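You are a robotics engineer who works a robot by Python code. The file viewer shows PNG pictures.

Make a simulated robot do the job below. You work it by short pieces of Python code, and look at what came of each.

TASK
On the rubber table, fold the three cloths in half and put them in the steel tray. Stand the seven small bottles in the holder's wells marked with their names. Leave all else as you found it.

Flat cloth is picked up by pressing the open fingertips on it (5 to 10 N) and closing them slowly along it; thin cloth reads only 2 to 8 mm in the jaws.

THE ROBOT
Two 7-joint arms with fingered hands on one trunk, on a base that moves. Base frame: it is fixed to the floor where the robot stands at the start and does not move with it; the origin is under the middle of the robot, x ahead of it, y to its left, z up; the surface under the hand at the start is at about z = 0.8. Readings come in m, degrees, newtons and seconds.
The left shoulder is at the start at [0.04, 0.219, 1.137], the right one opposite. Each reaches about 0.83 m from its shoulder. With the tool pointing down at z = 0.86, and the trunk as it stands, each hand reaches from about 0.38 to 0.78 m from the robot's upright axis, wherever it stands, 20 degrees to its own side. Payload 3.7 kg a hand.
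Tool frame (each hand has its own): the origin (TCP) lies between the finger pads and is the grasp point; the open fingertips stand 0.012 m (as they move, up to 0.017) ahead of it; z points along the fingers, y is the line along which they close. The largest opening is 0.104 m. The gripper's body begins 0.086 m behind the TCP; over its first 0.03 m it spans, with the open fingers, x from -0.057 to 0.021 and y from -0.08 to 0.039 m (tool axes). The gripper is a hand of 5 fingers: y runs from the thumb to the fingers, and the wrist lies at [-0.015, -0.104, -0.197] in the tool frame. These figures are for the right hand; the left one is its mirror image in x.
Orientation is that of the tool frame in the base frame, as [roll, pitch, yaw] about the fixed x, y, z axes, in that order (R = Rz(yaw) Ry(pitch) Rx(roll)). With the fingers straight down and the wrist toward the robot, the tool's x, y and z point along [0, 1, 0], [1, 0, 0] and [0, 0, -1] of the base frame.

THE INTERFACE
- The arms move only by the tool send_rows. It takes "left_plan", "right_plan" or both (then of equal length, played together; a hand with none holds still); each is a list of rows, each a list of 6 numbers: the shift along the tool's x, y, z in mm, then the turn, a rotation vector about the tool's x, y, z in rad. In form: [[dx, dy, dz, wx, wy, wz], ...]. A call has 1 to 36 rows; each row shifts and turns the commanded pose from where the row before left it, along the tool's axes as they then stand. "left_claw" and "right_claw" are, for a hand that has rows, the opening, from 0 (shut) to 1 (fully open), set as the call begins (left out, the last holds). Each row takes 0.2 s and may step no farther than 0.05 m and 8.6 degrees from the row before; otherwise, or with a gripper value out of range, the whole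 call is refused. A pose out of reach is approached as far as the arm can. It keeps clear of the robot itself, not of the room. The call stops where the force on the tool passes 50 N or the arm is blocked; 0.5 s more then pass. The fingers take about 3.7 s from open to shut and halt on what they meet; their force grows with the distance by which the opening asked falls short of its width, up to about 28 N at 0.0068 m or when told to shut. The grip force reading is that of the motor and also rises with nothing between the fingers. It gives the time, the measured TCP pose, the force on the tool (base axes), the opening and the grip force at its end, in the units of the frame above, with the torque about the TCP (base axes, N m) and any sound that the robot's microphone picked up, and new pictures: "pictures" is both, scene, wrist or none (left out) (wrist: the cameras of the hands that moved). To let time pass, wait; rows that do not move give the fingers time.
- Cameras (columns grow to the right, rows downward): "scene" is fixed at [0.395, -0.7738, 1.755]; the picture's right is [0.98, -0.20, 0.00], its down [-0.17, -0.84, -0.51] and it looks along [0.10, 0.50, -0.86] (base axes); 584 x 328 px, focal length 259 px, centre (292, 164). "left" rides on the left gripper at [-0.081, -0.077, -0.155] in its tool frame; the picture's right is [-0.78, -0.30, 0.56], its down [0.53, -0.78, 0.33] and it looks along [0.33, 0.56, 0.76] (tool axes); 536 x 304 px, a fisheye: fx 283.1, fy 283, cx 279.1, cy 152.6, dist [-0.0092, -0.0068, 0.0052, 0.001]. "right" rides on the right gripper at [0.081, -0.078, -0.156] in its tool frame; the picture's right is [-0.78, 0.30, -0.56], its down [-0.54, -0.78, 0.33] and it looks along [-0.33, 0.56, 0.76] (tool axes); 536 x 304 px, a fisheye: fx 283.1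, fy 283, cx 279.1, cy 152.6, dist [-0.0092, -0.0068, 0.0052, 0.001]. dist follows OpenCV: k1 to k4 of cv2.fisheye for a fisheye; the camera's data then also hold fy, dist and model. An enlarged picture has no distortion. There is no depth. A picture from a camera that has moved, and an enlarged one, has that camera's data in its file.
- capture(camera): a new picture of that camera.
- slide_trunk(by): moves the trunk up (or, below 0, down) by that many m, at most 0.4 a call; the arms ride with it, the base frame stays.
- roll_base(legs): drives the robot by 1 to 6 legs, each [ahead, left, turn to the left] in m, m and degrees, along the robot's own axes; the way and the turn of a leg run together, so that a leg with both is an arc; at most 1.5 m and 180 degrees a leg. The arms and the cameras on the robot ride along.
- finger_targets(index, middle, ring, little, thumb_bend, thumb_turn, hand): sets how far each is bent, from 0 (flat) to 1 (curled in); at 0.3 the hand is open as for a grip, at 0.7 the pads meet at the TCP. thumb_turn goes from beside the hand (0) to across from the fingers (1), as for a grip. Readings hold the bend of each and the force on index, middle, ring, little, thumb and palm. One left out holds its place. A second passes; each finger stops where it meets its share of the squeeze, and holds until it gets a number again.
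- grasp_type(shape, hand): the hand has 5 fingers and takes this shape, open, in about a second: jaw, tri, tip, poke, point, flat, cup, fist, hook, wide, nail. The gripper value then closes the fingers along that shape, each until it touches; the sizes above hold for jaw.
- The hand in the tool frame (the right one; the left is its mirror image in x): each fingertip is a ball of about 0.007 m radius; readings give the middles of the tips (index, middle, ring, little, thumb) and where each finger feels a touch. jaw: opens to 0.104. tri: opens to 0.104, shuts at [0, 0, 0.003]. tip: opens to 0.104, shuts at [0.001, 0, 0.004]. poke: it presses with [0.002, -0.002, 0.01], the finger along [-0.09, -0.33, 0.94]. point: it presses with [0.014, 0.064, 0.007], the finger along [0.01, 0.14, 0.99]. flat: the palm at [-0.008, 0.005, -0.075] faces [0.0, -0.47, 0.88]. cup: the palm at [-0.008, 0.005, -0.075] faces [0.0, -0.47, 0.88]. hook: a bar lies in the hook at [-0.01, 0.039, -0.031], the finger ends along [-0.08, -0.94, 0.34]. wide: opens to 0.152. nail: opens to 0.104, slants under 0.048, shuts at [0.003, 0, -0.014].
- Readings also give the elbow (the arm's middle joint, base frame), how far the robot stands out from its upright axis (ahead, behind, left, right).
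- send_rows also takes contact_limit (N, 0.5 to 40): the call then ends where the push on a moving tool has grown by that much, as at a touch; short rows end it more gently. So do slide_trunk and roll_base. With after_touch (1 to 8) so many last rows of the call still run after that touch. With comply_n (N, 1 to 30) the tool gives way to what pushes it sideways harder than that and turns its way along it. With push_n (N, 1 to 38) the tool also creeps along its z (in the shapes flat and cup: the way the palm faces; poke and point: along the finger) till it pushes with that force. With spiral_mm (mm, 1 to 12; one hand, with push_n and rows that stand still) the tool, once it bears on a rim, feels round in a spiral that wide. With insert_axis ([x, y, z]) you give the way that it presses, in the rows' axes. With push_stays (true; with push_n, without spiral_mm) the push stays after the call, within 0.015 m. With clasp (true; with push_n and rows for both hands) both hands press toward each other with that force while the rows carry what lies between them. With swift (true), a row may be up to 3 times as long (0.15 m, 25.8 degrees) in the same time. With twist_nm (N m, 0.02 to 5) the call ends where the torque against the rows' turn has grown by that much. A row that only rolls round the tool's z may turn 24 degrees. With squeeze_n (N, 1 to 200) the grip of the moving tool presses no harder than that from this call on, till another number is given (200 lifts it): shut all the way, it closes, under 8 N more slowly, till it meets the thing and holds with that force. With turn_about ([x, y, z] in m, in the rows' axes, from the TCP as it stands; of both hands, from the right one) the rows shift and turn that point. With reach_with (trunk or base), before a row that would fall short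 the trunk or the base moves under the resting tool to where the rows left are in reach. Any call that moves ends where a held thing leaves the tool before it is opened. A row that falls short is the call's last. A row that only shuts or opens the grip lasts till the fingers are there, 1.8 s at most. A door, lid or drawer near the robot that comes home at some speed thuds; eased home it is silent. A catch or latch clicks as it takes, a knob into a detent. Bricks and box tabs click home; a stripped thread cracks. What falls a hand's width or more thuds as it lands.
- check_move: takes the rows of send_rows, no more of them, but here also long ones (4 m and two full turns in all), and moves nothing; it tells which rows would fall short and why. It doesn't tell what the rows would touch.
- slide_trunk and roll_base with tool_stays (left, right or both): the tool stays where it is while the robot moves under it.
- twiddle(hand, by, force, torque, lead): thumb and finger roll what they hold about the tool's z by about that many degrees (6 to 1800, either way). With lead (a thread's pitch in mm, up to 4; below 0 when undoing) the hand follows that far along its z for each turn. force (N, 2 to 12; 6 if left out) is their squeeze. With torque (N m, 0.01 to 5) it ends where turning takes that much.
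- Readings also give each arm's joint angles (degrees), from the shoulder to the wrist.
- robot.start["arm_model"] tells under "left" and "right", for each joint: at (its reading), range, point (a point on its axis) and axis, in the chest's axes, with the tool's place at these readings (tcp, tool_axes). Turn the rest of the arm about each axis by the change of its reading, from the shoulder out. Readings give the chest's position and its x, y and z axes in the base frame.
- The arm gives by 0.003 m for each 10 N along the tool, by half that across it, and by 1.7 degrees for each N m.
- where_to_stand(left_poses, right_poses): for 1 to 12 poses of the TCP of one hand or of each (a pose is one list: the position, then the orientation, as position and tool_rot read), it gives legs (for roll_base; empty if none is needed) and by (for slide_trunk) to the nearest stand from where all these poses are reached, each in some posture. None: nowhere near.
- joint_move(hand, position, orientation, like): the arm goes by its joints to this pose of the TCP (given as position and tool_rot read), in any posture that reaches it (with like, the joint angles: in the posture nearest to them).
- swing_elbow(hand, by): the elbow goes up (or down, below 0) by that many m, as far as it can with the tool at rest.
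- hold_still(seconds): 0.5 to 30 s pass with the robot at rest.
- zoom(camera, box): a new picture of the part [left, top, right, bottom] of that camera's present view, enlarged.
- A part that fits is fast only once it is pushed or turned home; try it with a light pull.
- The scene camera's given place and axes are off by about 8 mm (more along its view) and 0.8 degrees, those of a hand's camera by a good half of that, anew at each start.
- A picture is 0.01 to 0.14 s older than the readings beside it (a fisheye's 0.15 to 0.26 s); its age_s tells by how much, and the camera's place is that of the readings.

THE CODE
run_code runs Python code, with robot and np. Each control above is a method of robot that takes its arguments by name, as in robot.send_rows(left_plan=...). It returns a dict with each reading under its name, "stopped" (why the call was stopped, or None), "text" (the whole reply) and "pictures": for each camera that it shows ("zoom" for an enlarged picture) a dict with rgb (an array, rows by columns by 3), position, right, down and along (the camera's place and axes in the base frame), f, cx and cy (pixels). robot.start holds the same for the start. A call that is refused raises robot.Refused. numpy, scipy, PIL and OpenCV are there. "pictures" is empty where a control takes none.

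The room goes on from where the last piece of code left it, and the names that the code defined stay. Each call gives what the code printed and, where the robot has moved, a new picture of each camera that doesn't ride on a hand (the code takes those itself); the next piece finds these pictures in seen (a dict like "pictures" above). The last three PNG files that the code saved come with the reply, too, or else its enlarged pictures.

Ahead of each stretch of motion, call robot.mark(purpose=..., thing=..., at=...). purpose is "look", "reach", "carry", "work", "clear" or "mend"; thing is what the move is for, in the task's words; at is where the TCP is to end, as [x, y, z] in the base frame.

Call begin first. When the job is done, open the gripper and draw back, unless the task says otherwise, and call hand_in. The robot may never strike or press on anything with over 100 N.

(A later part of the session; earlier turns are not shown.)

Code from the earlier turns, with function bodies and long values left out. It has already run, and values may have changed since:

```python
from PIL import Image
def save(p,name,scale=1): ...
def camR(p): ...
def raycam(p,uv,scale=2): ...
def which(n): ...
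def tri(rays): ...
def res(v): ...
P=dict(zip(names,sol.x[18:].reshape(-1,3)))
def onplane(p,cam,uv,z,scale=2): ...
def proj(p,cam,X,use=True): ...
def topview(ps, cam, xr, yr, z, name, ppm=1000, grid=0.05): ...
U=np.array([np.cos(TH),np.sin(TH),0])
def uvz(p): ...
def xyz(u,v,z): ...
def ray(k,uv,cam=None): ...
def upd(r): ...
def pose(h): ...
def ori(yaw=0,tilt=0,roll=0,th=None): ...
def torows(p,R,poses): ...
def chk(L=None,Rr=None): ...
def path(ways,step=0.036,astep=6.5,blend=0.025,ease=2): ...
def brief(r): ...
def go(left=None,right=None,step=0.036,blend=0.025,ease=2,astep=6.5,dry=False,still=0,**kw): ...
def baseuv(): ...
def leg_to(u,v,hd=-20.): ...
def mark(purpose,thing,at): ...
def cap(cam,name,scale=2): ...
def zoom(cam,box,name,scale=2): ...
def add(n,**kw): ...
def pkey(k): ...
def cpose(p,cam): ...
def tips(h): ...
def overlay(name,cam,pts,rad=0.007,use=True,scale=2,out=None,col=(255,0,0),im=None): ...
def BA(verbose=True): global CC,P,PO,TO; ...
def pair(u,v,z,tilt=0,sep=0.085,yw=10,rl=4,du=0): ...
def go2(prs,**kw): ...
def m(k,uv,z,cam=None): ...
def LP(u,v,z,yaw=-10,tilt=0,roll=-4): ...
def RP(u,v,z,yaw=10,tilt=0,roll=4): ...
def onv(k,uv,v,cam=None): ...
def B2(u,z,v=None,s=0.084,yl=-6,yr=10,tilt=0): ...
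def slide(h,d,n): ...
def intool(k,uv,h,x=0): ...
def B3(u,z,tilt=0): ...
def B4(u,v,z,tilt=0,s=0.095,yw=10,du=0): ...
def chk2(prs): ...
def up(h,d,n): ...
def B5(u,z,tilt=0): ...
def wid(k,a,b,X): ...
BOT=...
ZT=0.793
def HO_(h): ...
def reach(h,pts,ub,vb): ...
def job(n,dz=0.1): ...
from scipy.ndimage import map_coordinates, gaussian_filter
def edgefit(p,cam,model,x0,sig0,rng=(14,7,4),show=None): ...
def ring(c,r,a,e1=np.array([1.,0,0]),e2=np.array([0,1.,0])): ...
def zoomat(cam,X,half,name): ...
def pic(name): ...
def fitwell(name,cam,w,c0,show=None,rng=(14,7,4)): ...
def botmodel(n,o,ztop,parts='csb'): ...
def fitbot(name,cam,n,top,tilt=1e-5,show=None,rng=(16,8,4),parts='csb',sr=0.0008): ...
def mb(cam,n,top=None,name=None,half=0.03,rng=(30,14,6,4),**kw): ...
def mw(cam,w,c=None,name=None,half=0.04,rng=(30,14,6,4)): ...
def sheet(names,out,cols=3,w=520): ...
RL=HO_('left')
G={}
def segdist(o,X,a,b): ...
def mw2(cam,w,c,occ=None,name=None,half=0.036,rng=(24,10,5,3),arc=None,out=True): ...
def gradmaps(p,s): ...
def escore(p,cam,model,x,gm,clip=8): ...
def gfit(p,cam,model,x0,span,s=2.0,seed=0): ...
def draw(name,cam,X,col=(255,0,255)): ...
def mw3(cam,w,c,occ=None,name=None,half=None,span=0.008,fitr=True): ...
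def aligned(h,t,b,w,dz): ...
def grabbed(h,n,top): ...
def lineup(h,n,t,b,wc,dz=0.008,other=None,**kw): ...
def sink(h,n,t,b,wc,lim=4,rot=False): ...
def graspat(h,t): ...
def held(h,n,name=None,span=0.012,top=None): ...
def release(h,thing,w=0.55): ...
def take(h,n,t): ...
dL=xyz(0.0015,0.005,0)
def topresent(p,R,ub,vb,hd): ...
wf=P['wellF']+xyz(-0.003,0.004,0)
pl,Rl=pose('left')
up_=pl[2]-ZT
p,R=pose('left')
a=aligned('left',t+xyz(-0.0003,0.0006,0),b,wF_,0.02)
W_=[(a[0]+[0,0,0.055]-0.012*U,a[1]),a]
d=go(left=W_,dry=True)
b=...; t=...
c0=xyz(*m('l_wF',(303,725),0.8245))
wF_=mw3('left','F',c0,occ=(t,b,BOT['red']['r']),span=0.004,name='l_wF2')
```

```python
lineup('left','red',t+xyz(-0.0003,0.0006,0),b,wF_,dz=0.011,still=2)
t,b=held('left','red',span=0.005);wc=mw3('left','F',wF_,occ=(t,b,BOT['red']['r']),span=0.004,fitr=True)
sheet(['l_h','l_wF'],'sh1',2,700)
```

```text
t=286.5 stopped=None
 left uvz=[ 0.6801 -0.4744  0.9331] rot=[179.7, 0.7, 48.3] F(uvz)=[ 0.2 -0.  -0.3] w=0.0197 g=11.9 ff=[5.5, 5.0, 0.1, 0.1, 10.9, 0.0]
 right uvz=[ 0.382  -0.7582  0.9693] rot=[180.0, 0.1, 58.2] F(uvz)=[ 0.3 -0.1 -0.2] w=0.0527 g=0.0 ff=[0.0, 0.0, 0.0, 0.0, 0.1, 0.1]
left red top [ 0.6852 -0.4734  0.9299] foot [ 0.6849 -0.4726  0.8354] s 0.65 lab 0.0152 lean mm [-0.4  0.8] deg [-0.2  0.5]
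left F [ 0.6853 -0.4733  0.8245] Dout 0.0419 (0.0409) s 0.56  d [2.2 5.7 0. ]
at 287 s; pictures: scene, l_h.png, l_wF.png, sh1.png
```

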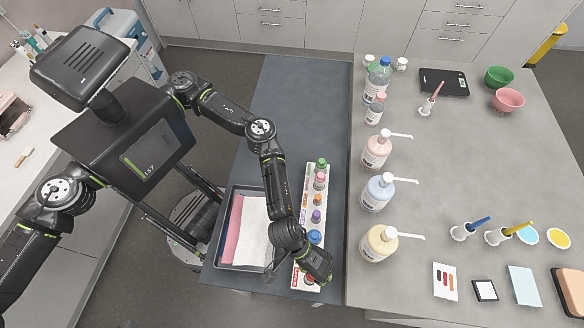

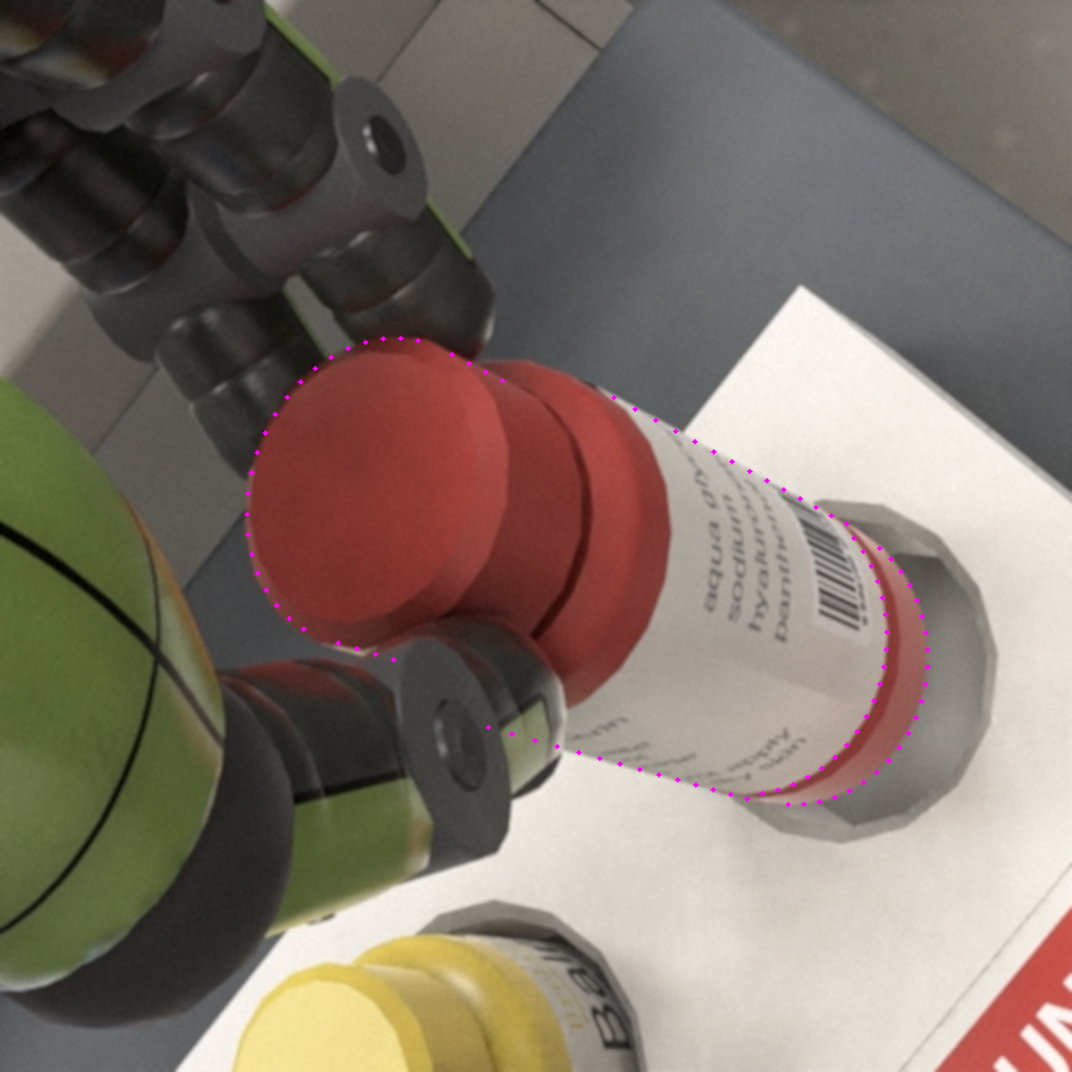

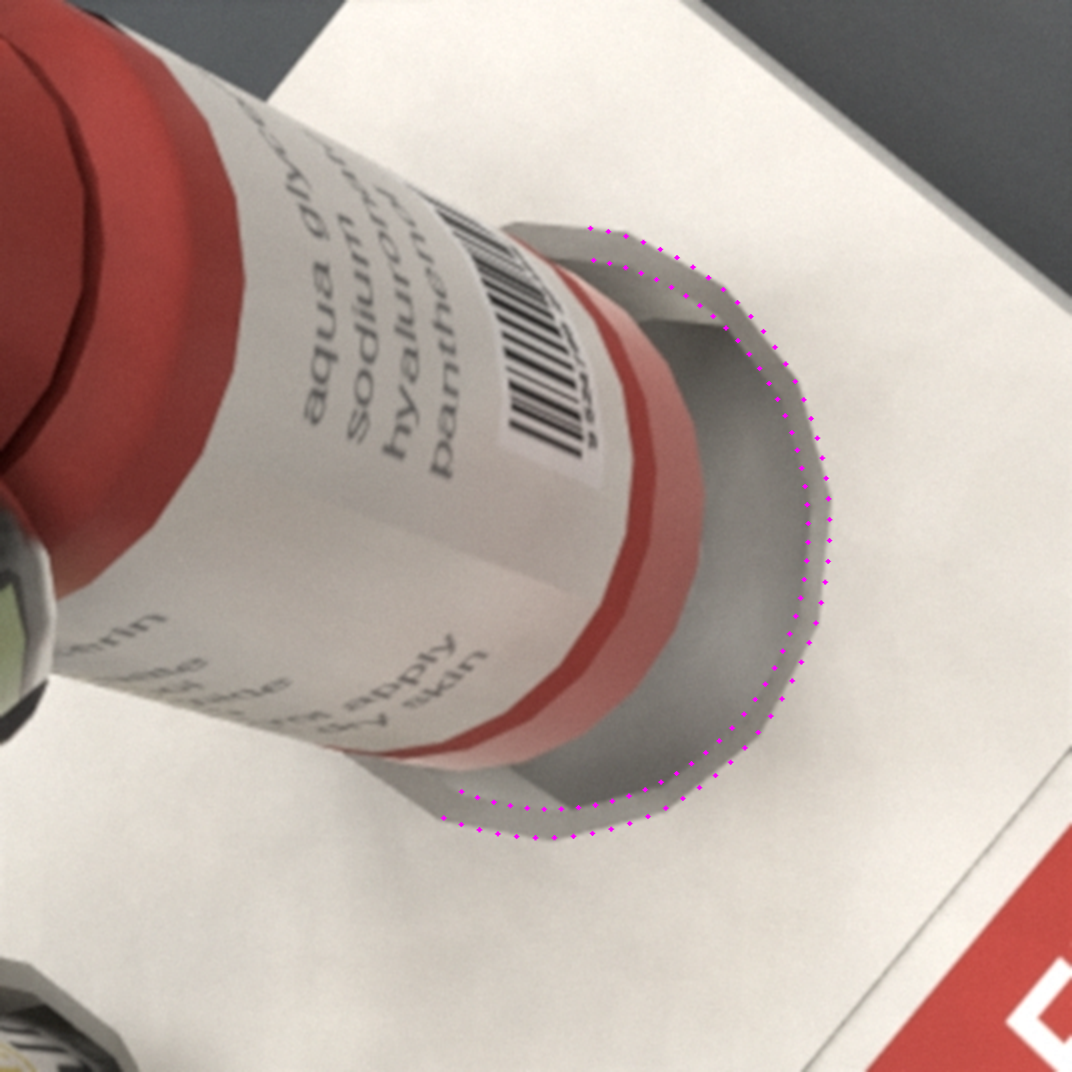

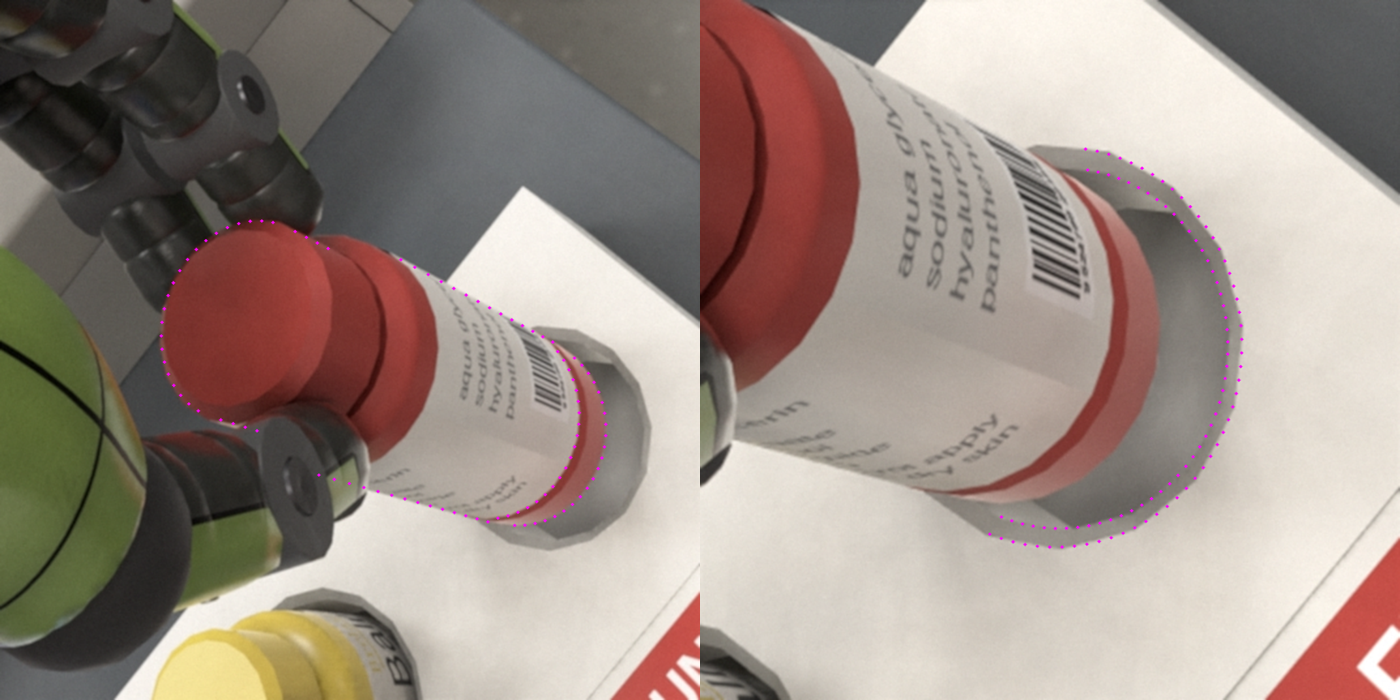

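```python
sink('left','red',t,b,wc);zoomat('left',wc+[0,0,0.025],0.05,'l_z')
pl,Rl=pose('left')
if pl[2]-G['red']['z0']<0.010:
    e=xyz(0.52,-0.06,1.01)
    W_=[(pl+[0,0,0.075],Rl),(xyz(0.58,-0.36,1.0),Rl),(e,ori(-26))]
    d=go(left=W_,dry=True);print(d[0],d[1][:100])
    if d[1].startswith('every') and release('left','Sun fluid bottle (red)',0.6):
        mark('clear','Sun fluid bottle (red)',e)
        r=go(left=W_[:1],ease=1.5,step=0.036) if False else go(left=W_,step=0.04,still=1,left_claw=0.9)
        zoom('scene',[205,150,345,300],'s_end');cap('left','l_end')
```

```text
shift mm [  0.4  -0.7 -10.9]
t=288.9 stopped=stopped in row 9 (left hand): the force on the tool changed by as much as was asked; the commanded pose now lies on the row's line, as far along as the tool got
 left uvz=[ 0.6812 -0.4748  0.8988] rot=[179.8, 0.8, 48.3] F(uvz)=[-0.3 -0.  -0.1] w=0.0203 g=12.4 ff=[5.7, 5.0, 0.0, 0.0, 11.3, 0.1]
 right uvz=[ 0.3822 -0.7579  0.9692] rot=[180.0, 0.2, 58.2] F(uvz)=[-0.3 -0.2 -0.3] w=0.0527 g=0.1 ff=[0.1, 0.0, 0.0, 0.0, 0.0, 0.0]
TCP over pick height 0.0082
17 every row is in reach
left fingertips at the last pose, as now bent (base frame): [[0.471, -0.252, 1
released 0.0624 [0.1, 0.0, 0.0, 0.1, 0.0, 0.0] None
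t=295.1 stopped=None
 left uvz=[ 0.5183 -0.0601  1.0081] rot=[179.9, 0.2, 44.2] F(uvz)=[ 0.   0.2 -0.1] w=0.0942 g=0.0 ff=[0.0, 0.1, 0.0, 0.1, 0.0, 0.1]
 right uvz=[ 0.3821 -0.7573  0.9698] rot=[180.0, 0.2, 58.2] F(uvz)=[-0.1 -0.  -0.1] w=0.0527 g=0.0 ff=[0.0, 0.0, 0.0, 0.0, 0.0, 0.0]
at 295 s; pictures: scene, l_z.png, s_end.png, l_end.png
```

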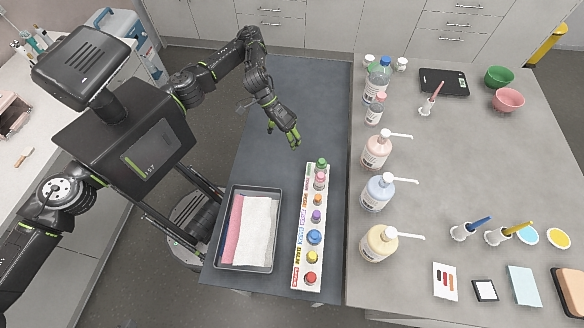

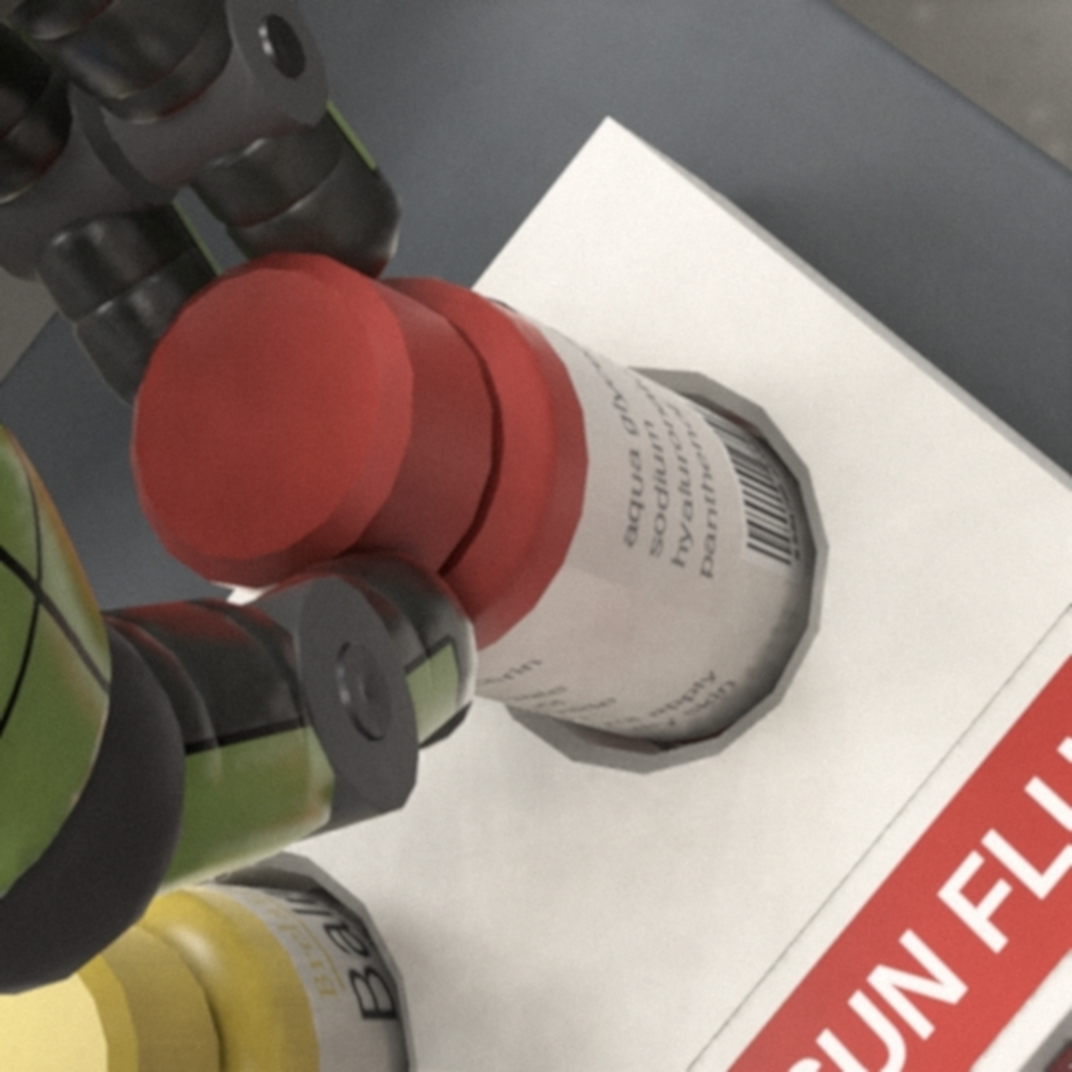

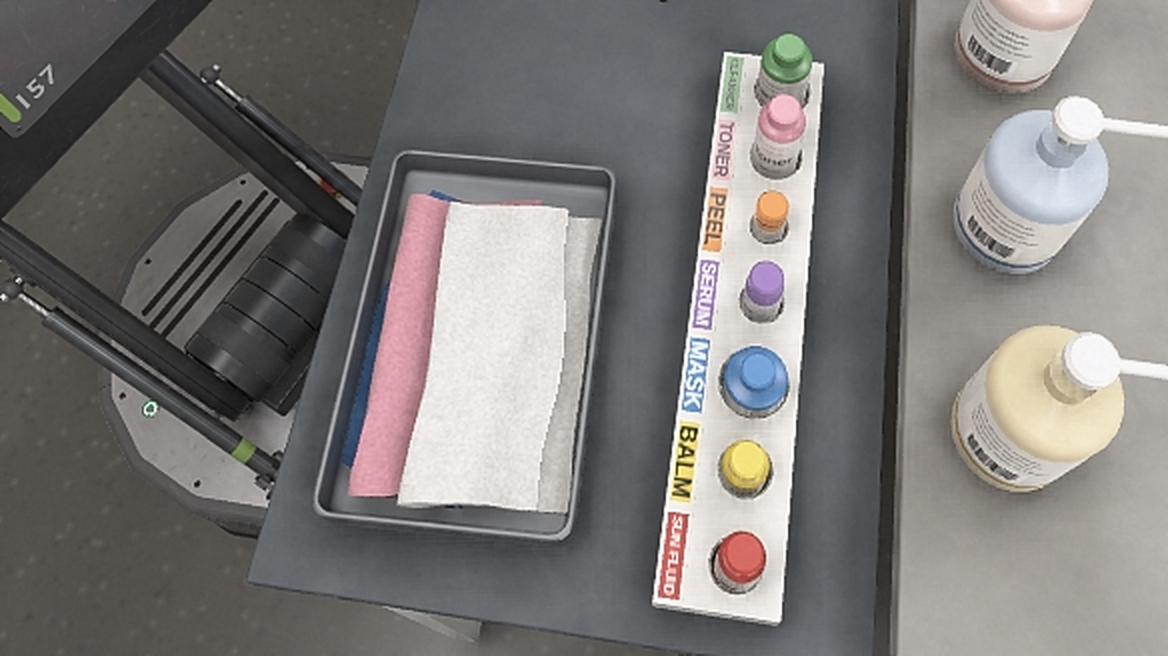

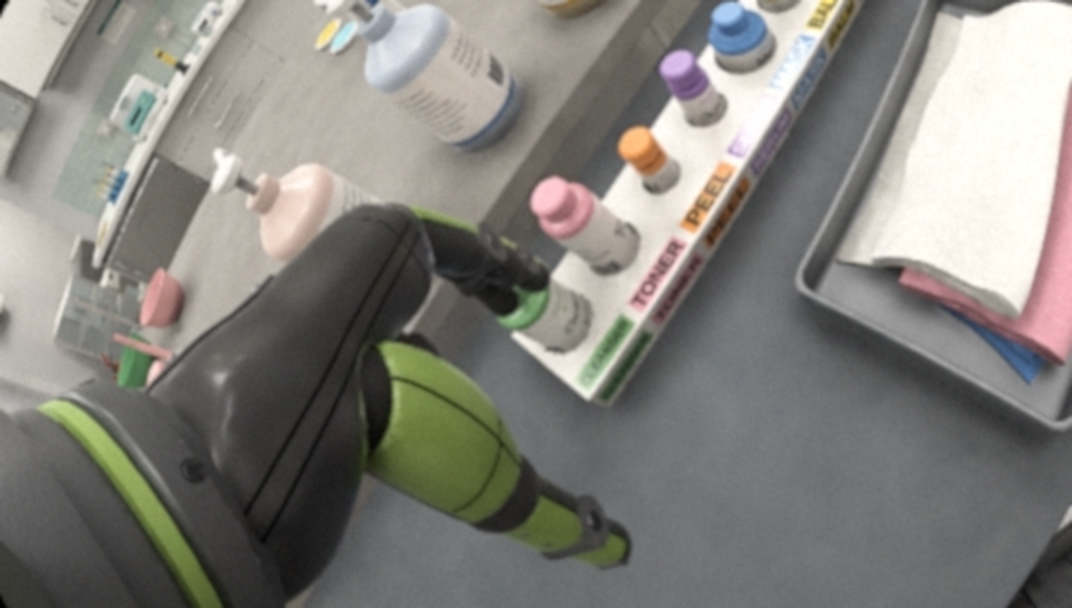

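```python
now=cap('scene','s_fin');st=robot.start['pictures']['scene']
A=np.asarray(st['rgb'],float);B=np.asarray(now['rgb'],float);B2=B*A[:,370:].mean((0,1))/B[:,370:].mean((0,1))
D=np.clip(np.abs(gaussian_filter(A-B2,(0.7,0.7,0))).max(2)*5,0,255)
im=np.concatenate([np.concatenate([A,B],1),np.concatenate([np.stack([D]*3,-1),np.zeros_like(A)],1)],0).astype(np.uint8)
zoom('scene',[285,150,340,298],'s_hold');zoom('scene',[205,175,295,280],'s_tray')
for n in BOT:
    w=P['well'+BOT[n]['w']];draw('s_hold','scene',ring(np.r_[w[:2],P[n][2]+0.005],0.0125,np.linspace(0,2*np.pi,14))[0])
Image.fromarray(im).resize((1752,984)).save('cmp.png')
```

```text
at 295 s; pictures: s_tray.png, s_hold.png, cmp.png
```

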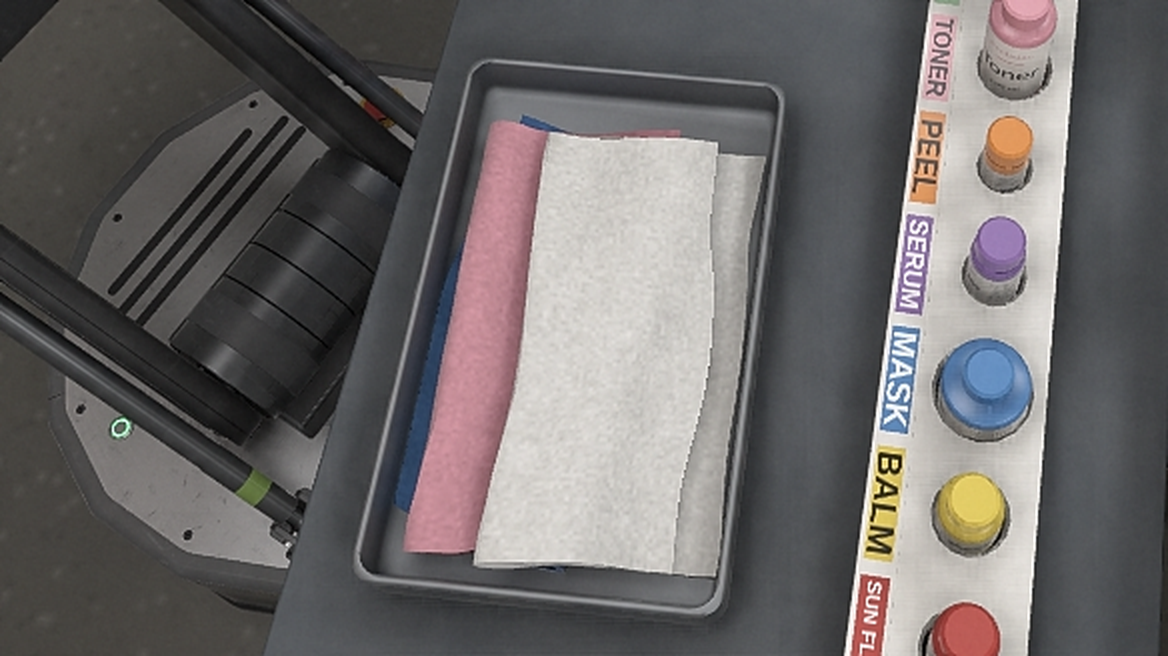

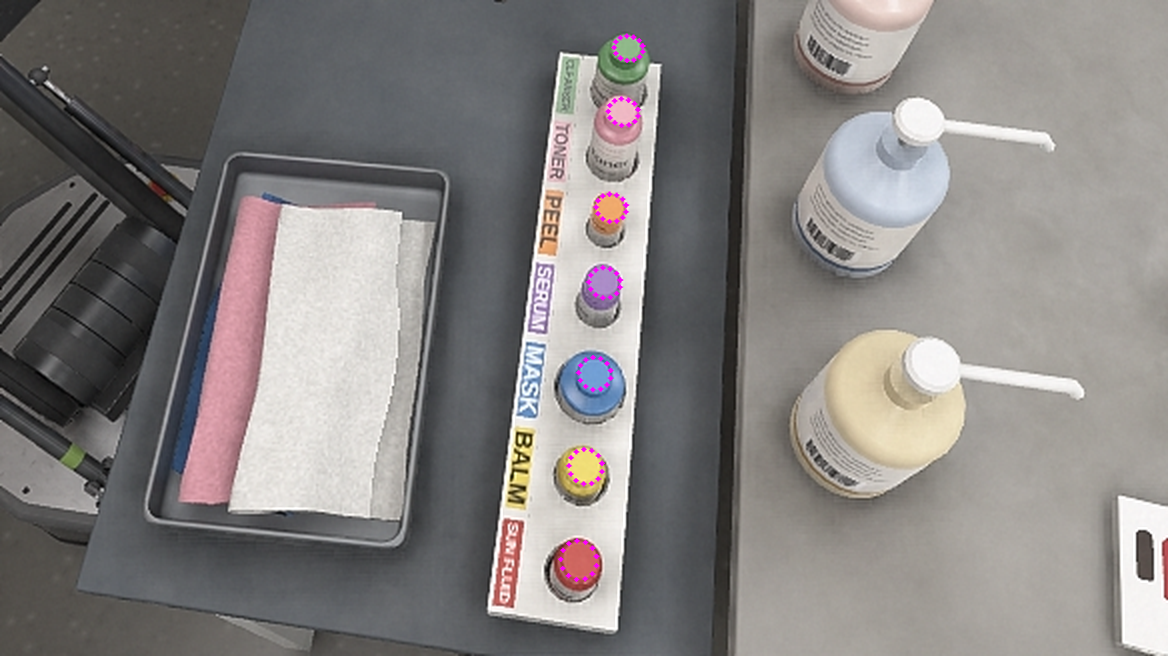

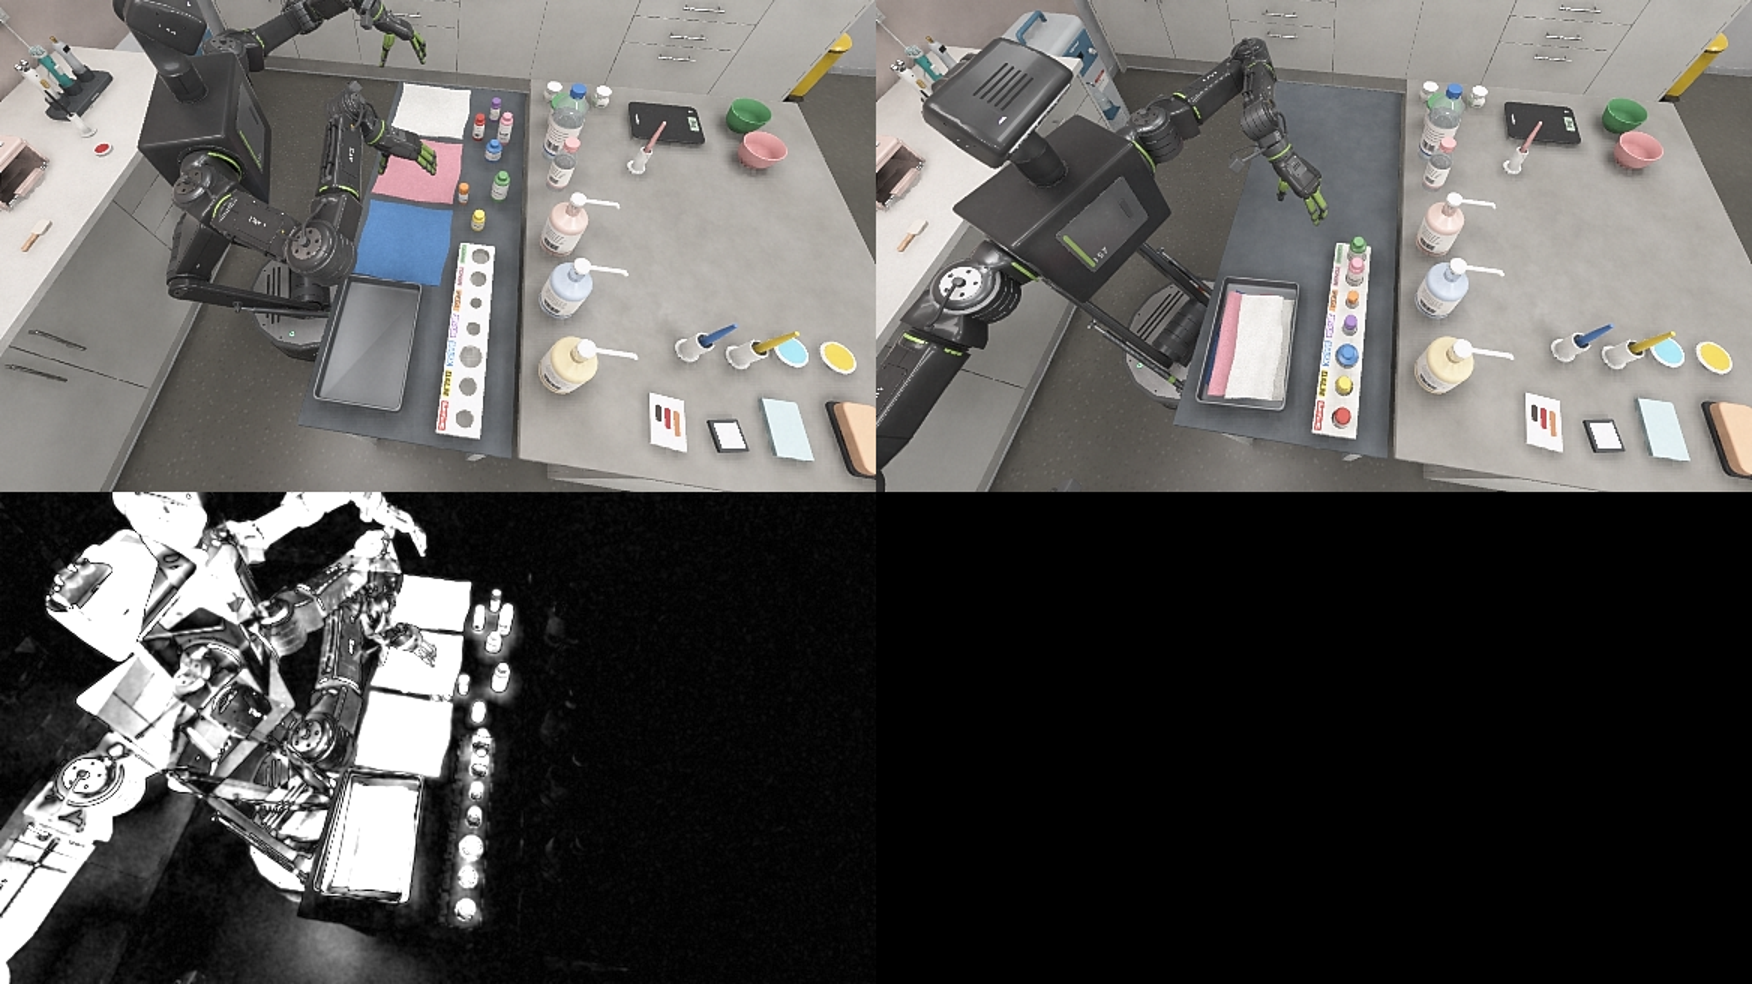

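Request:
hand_in()

```text
Handed in.
```

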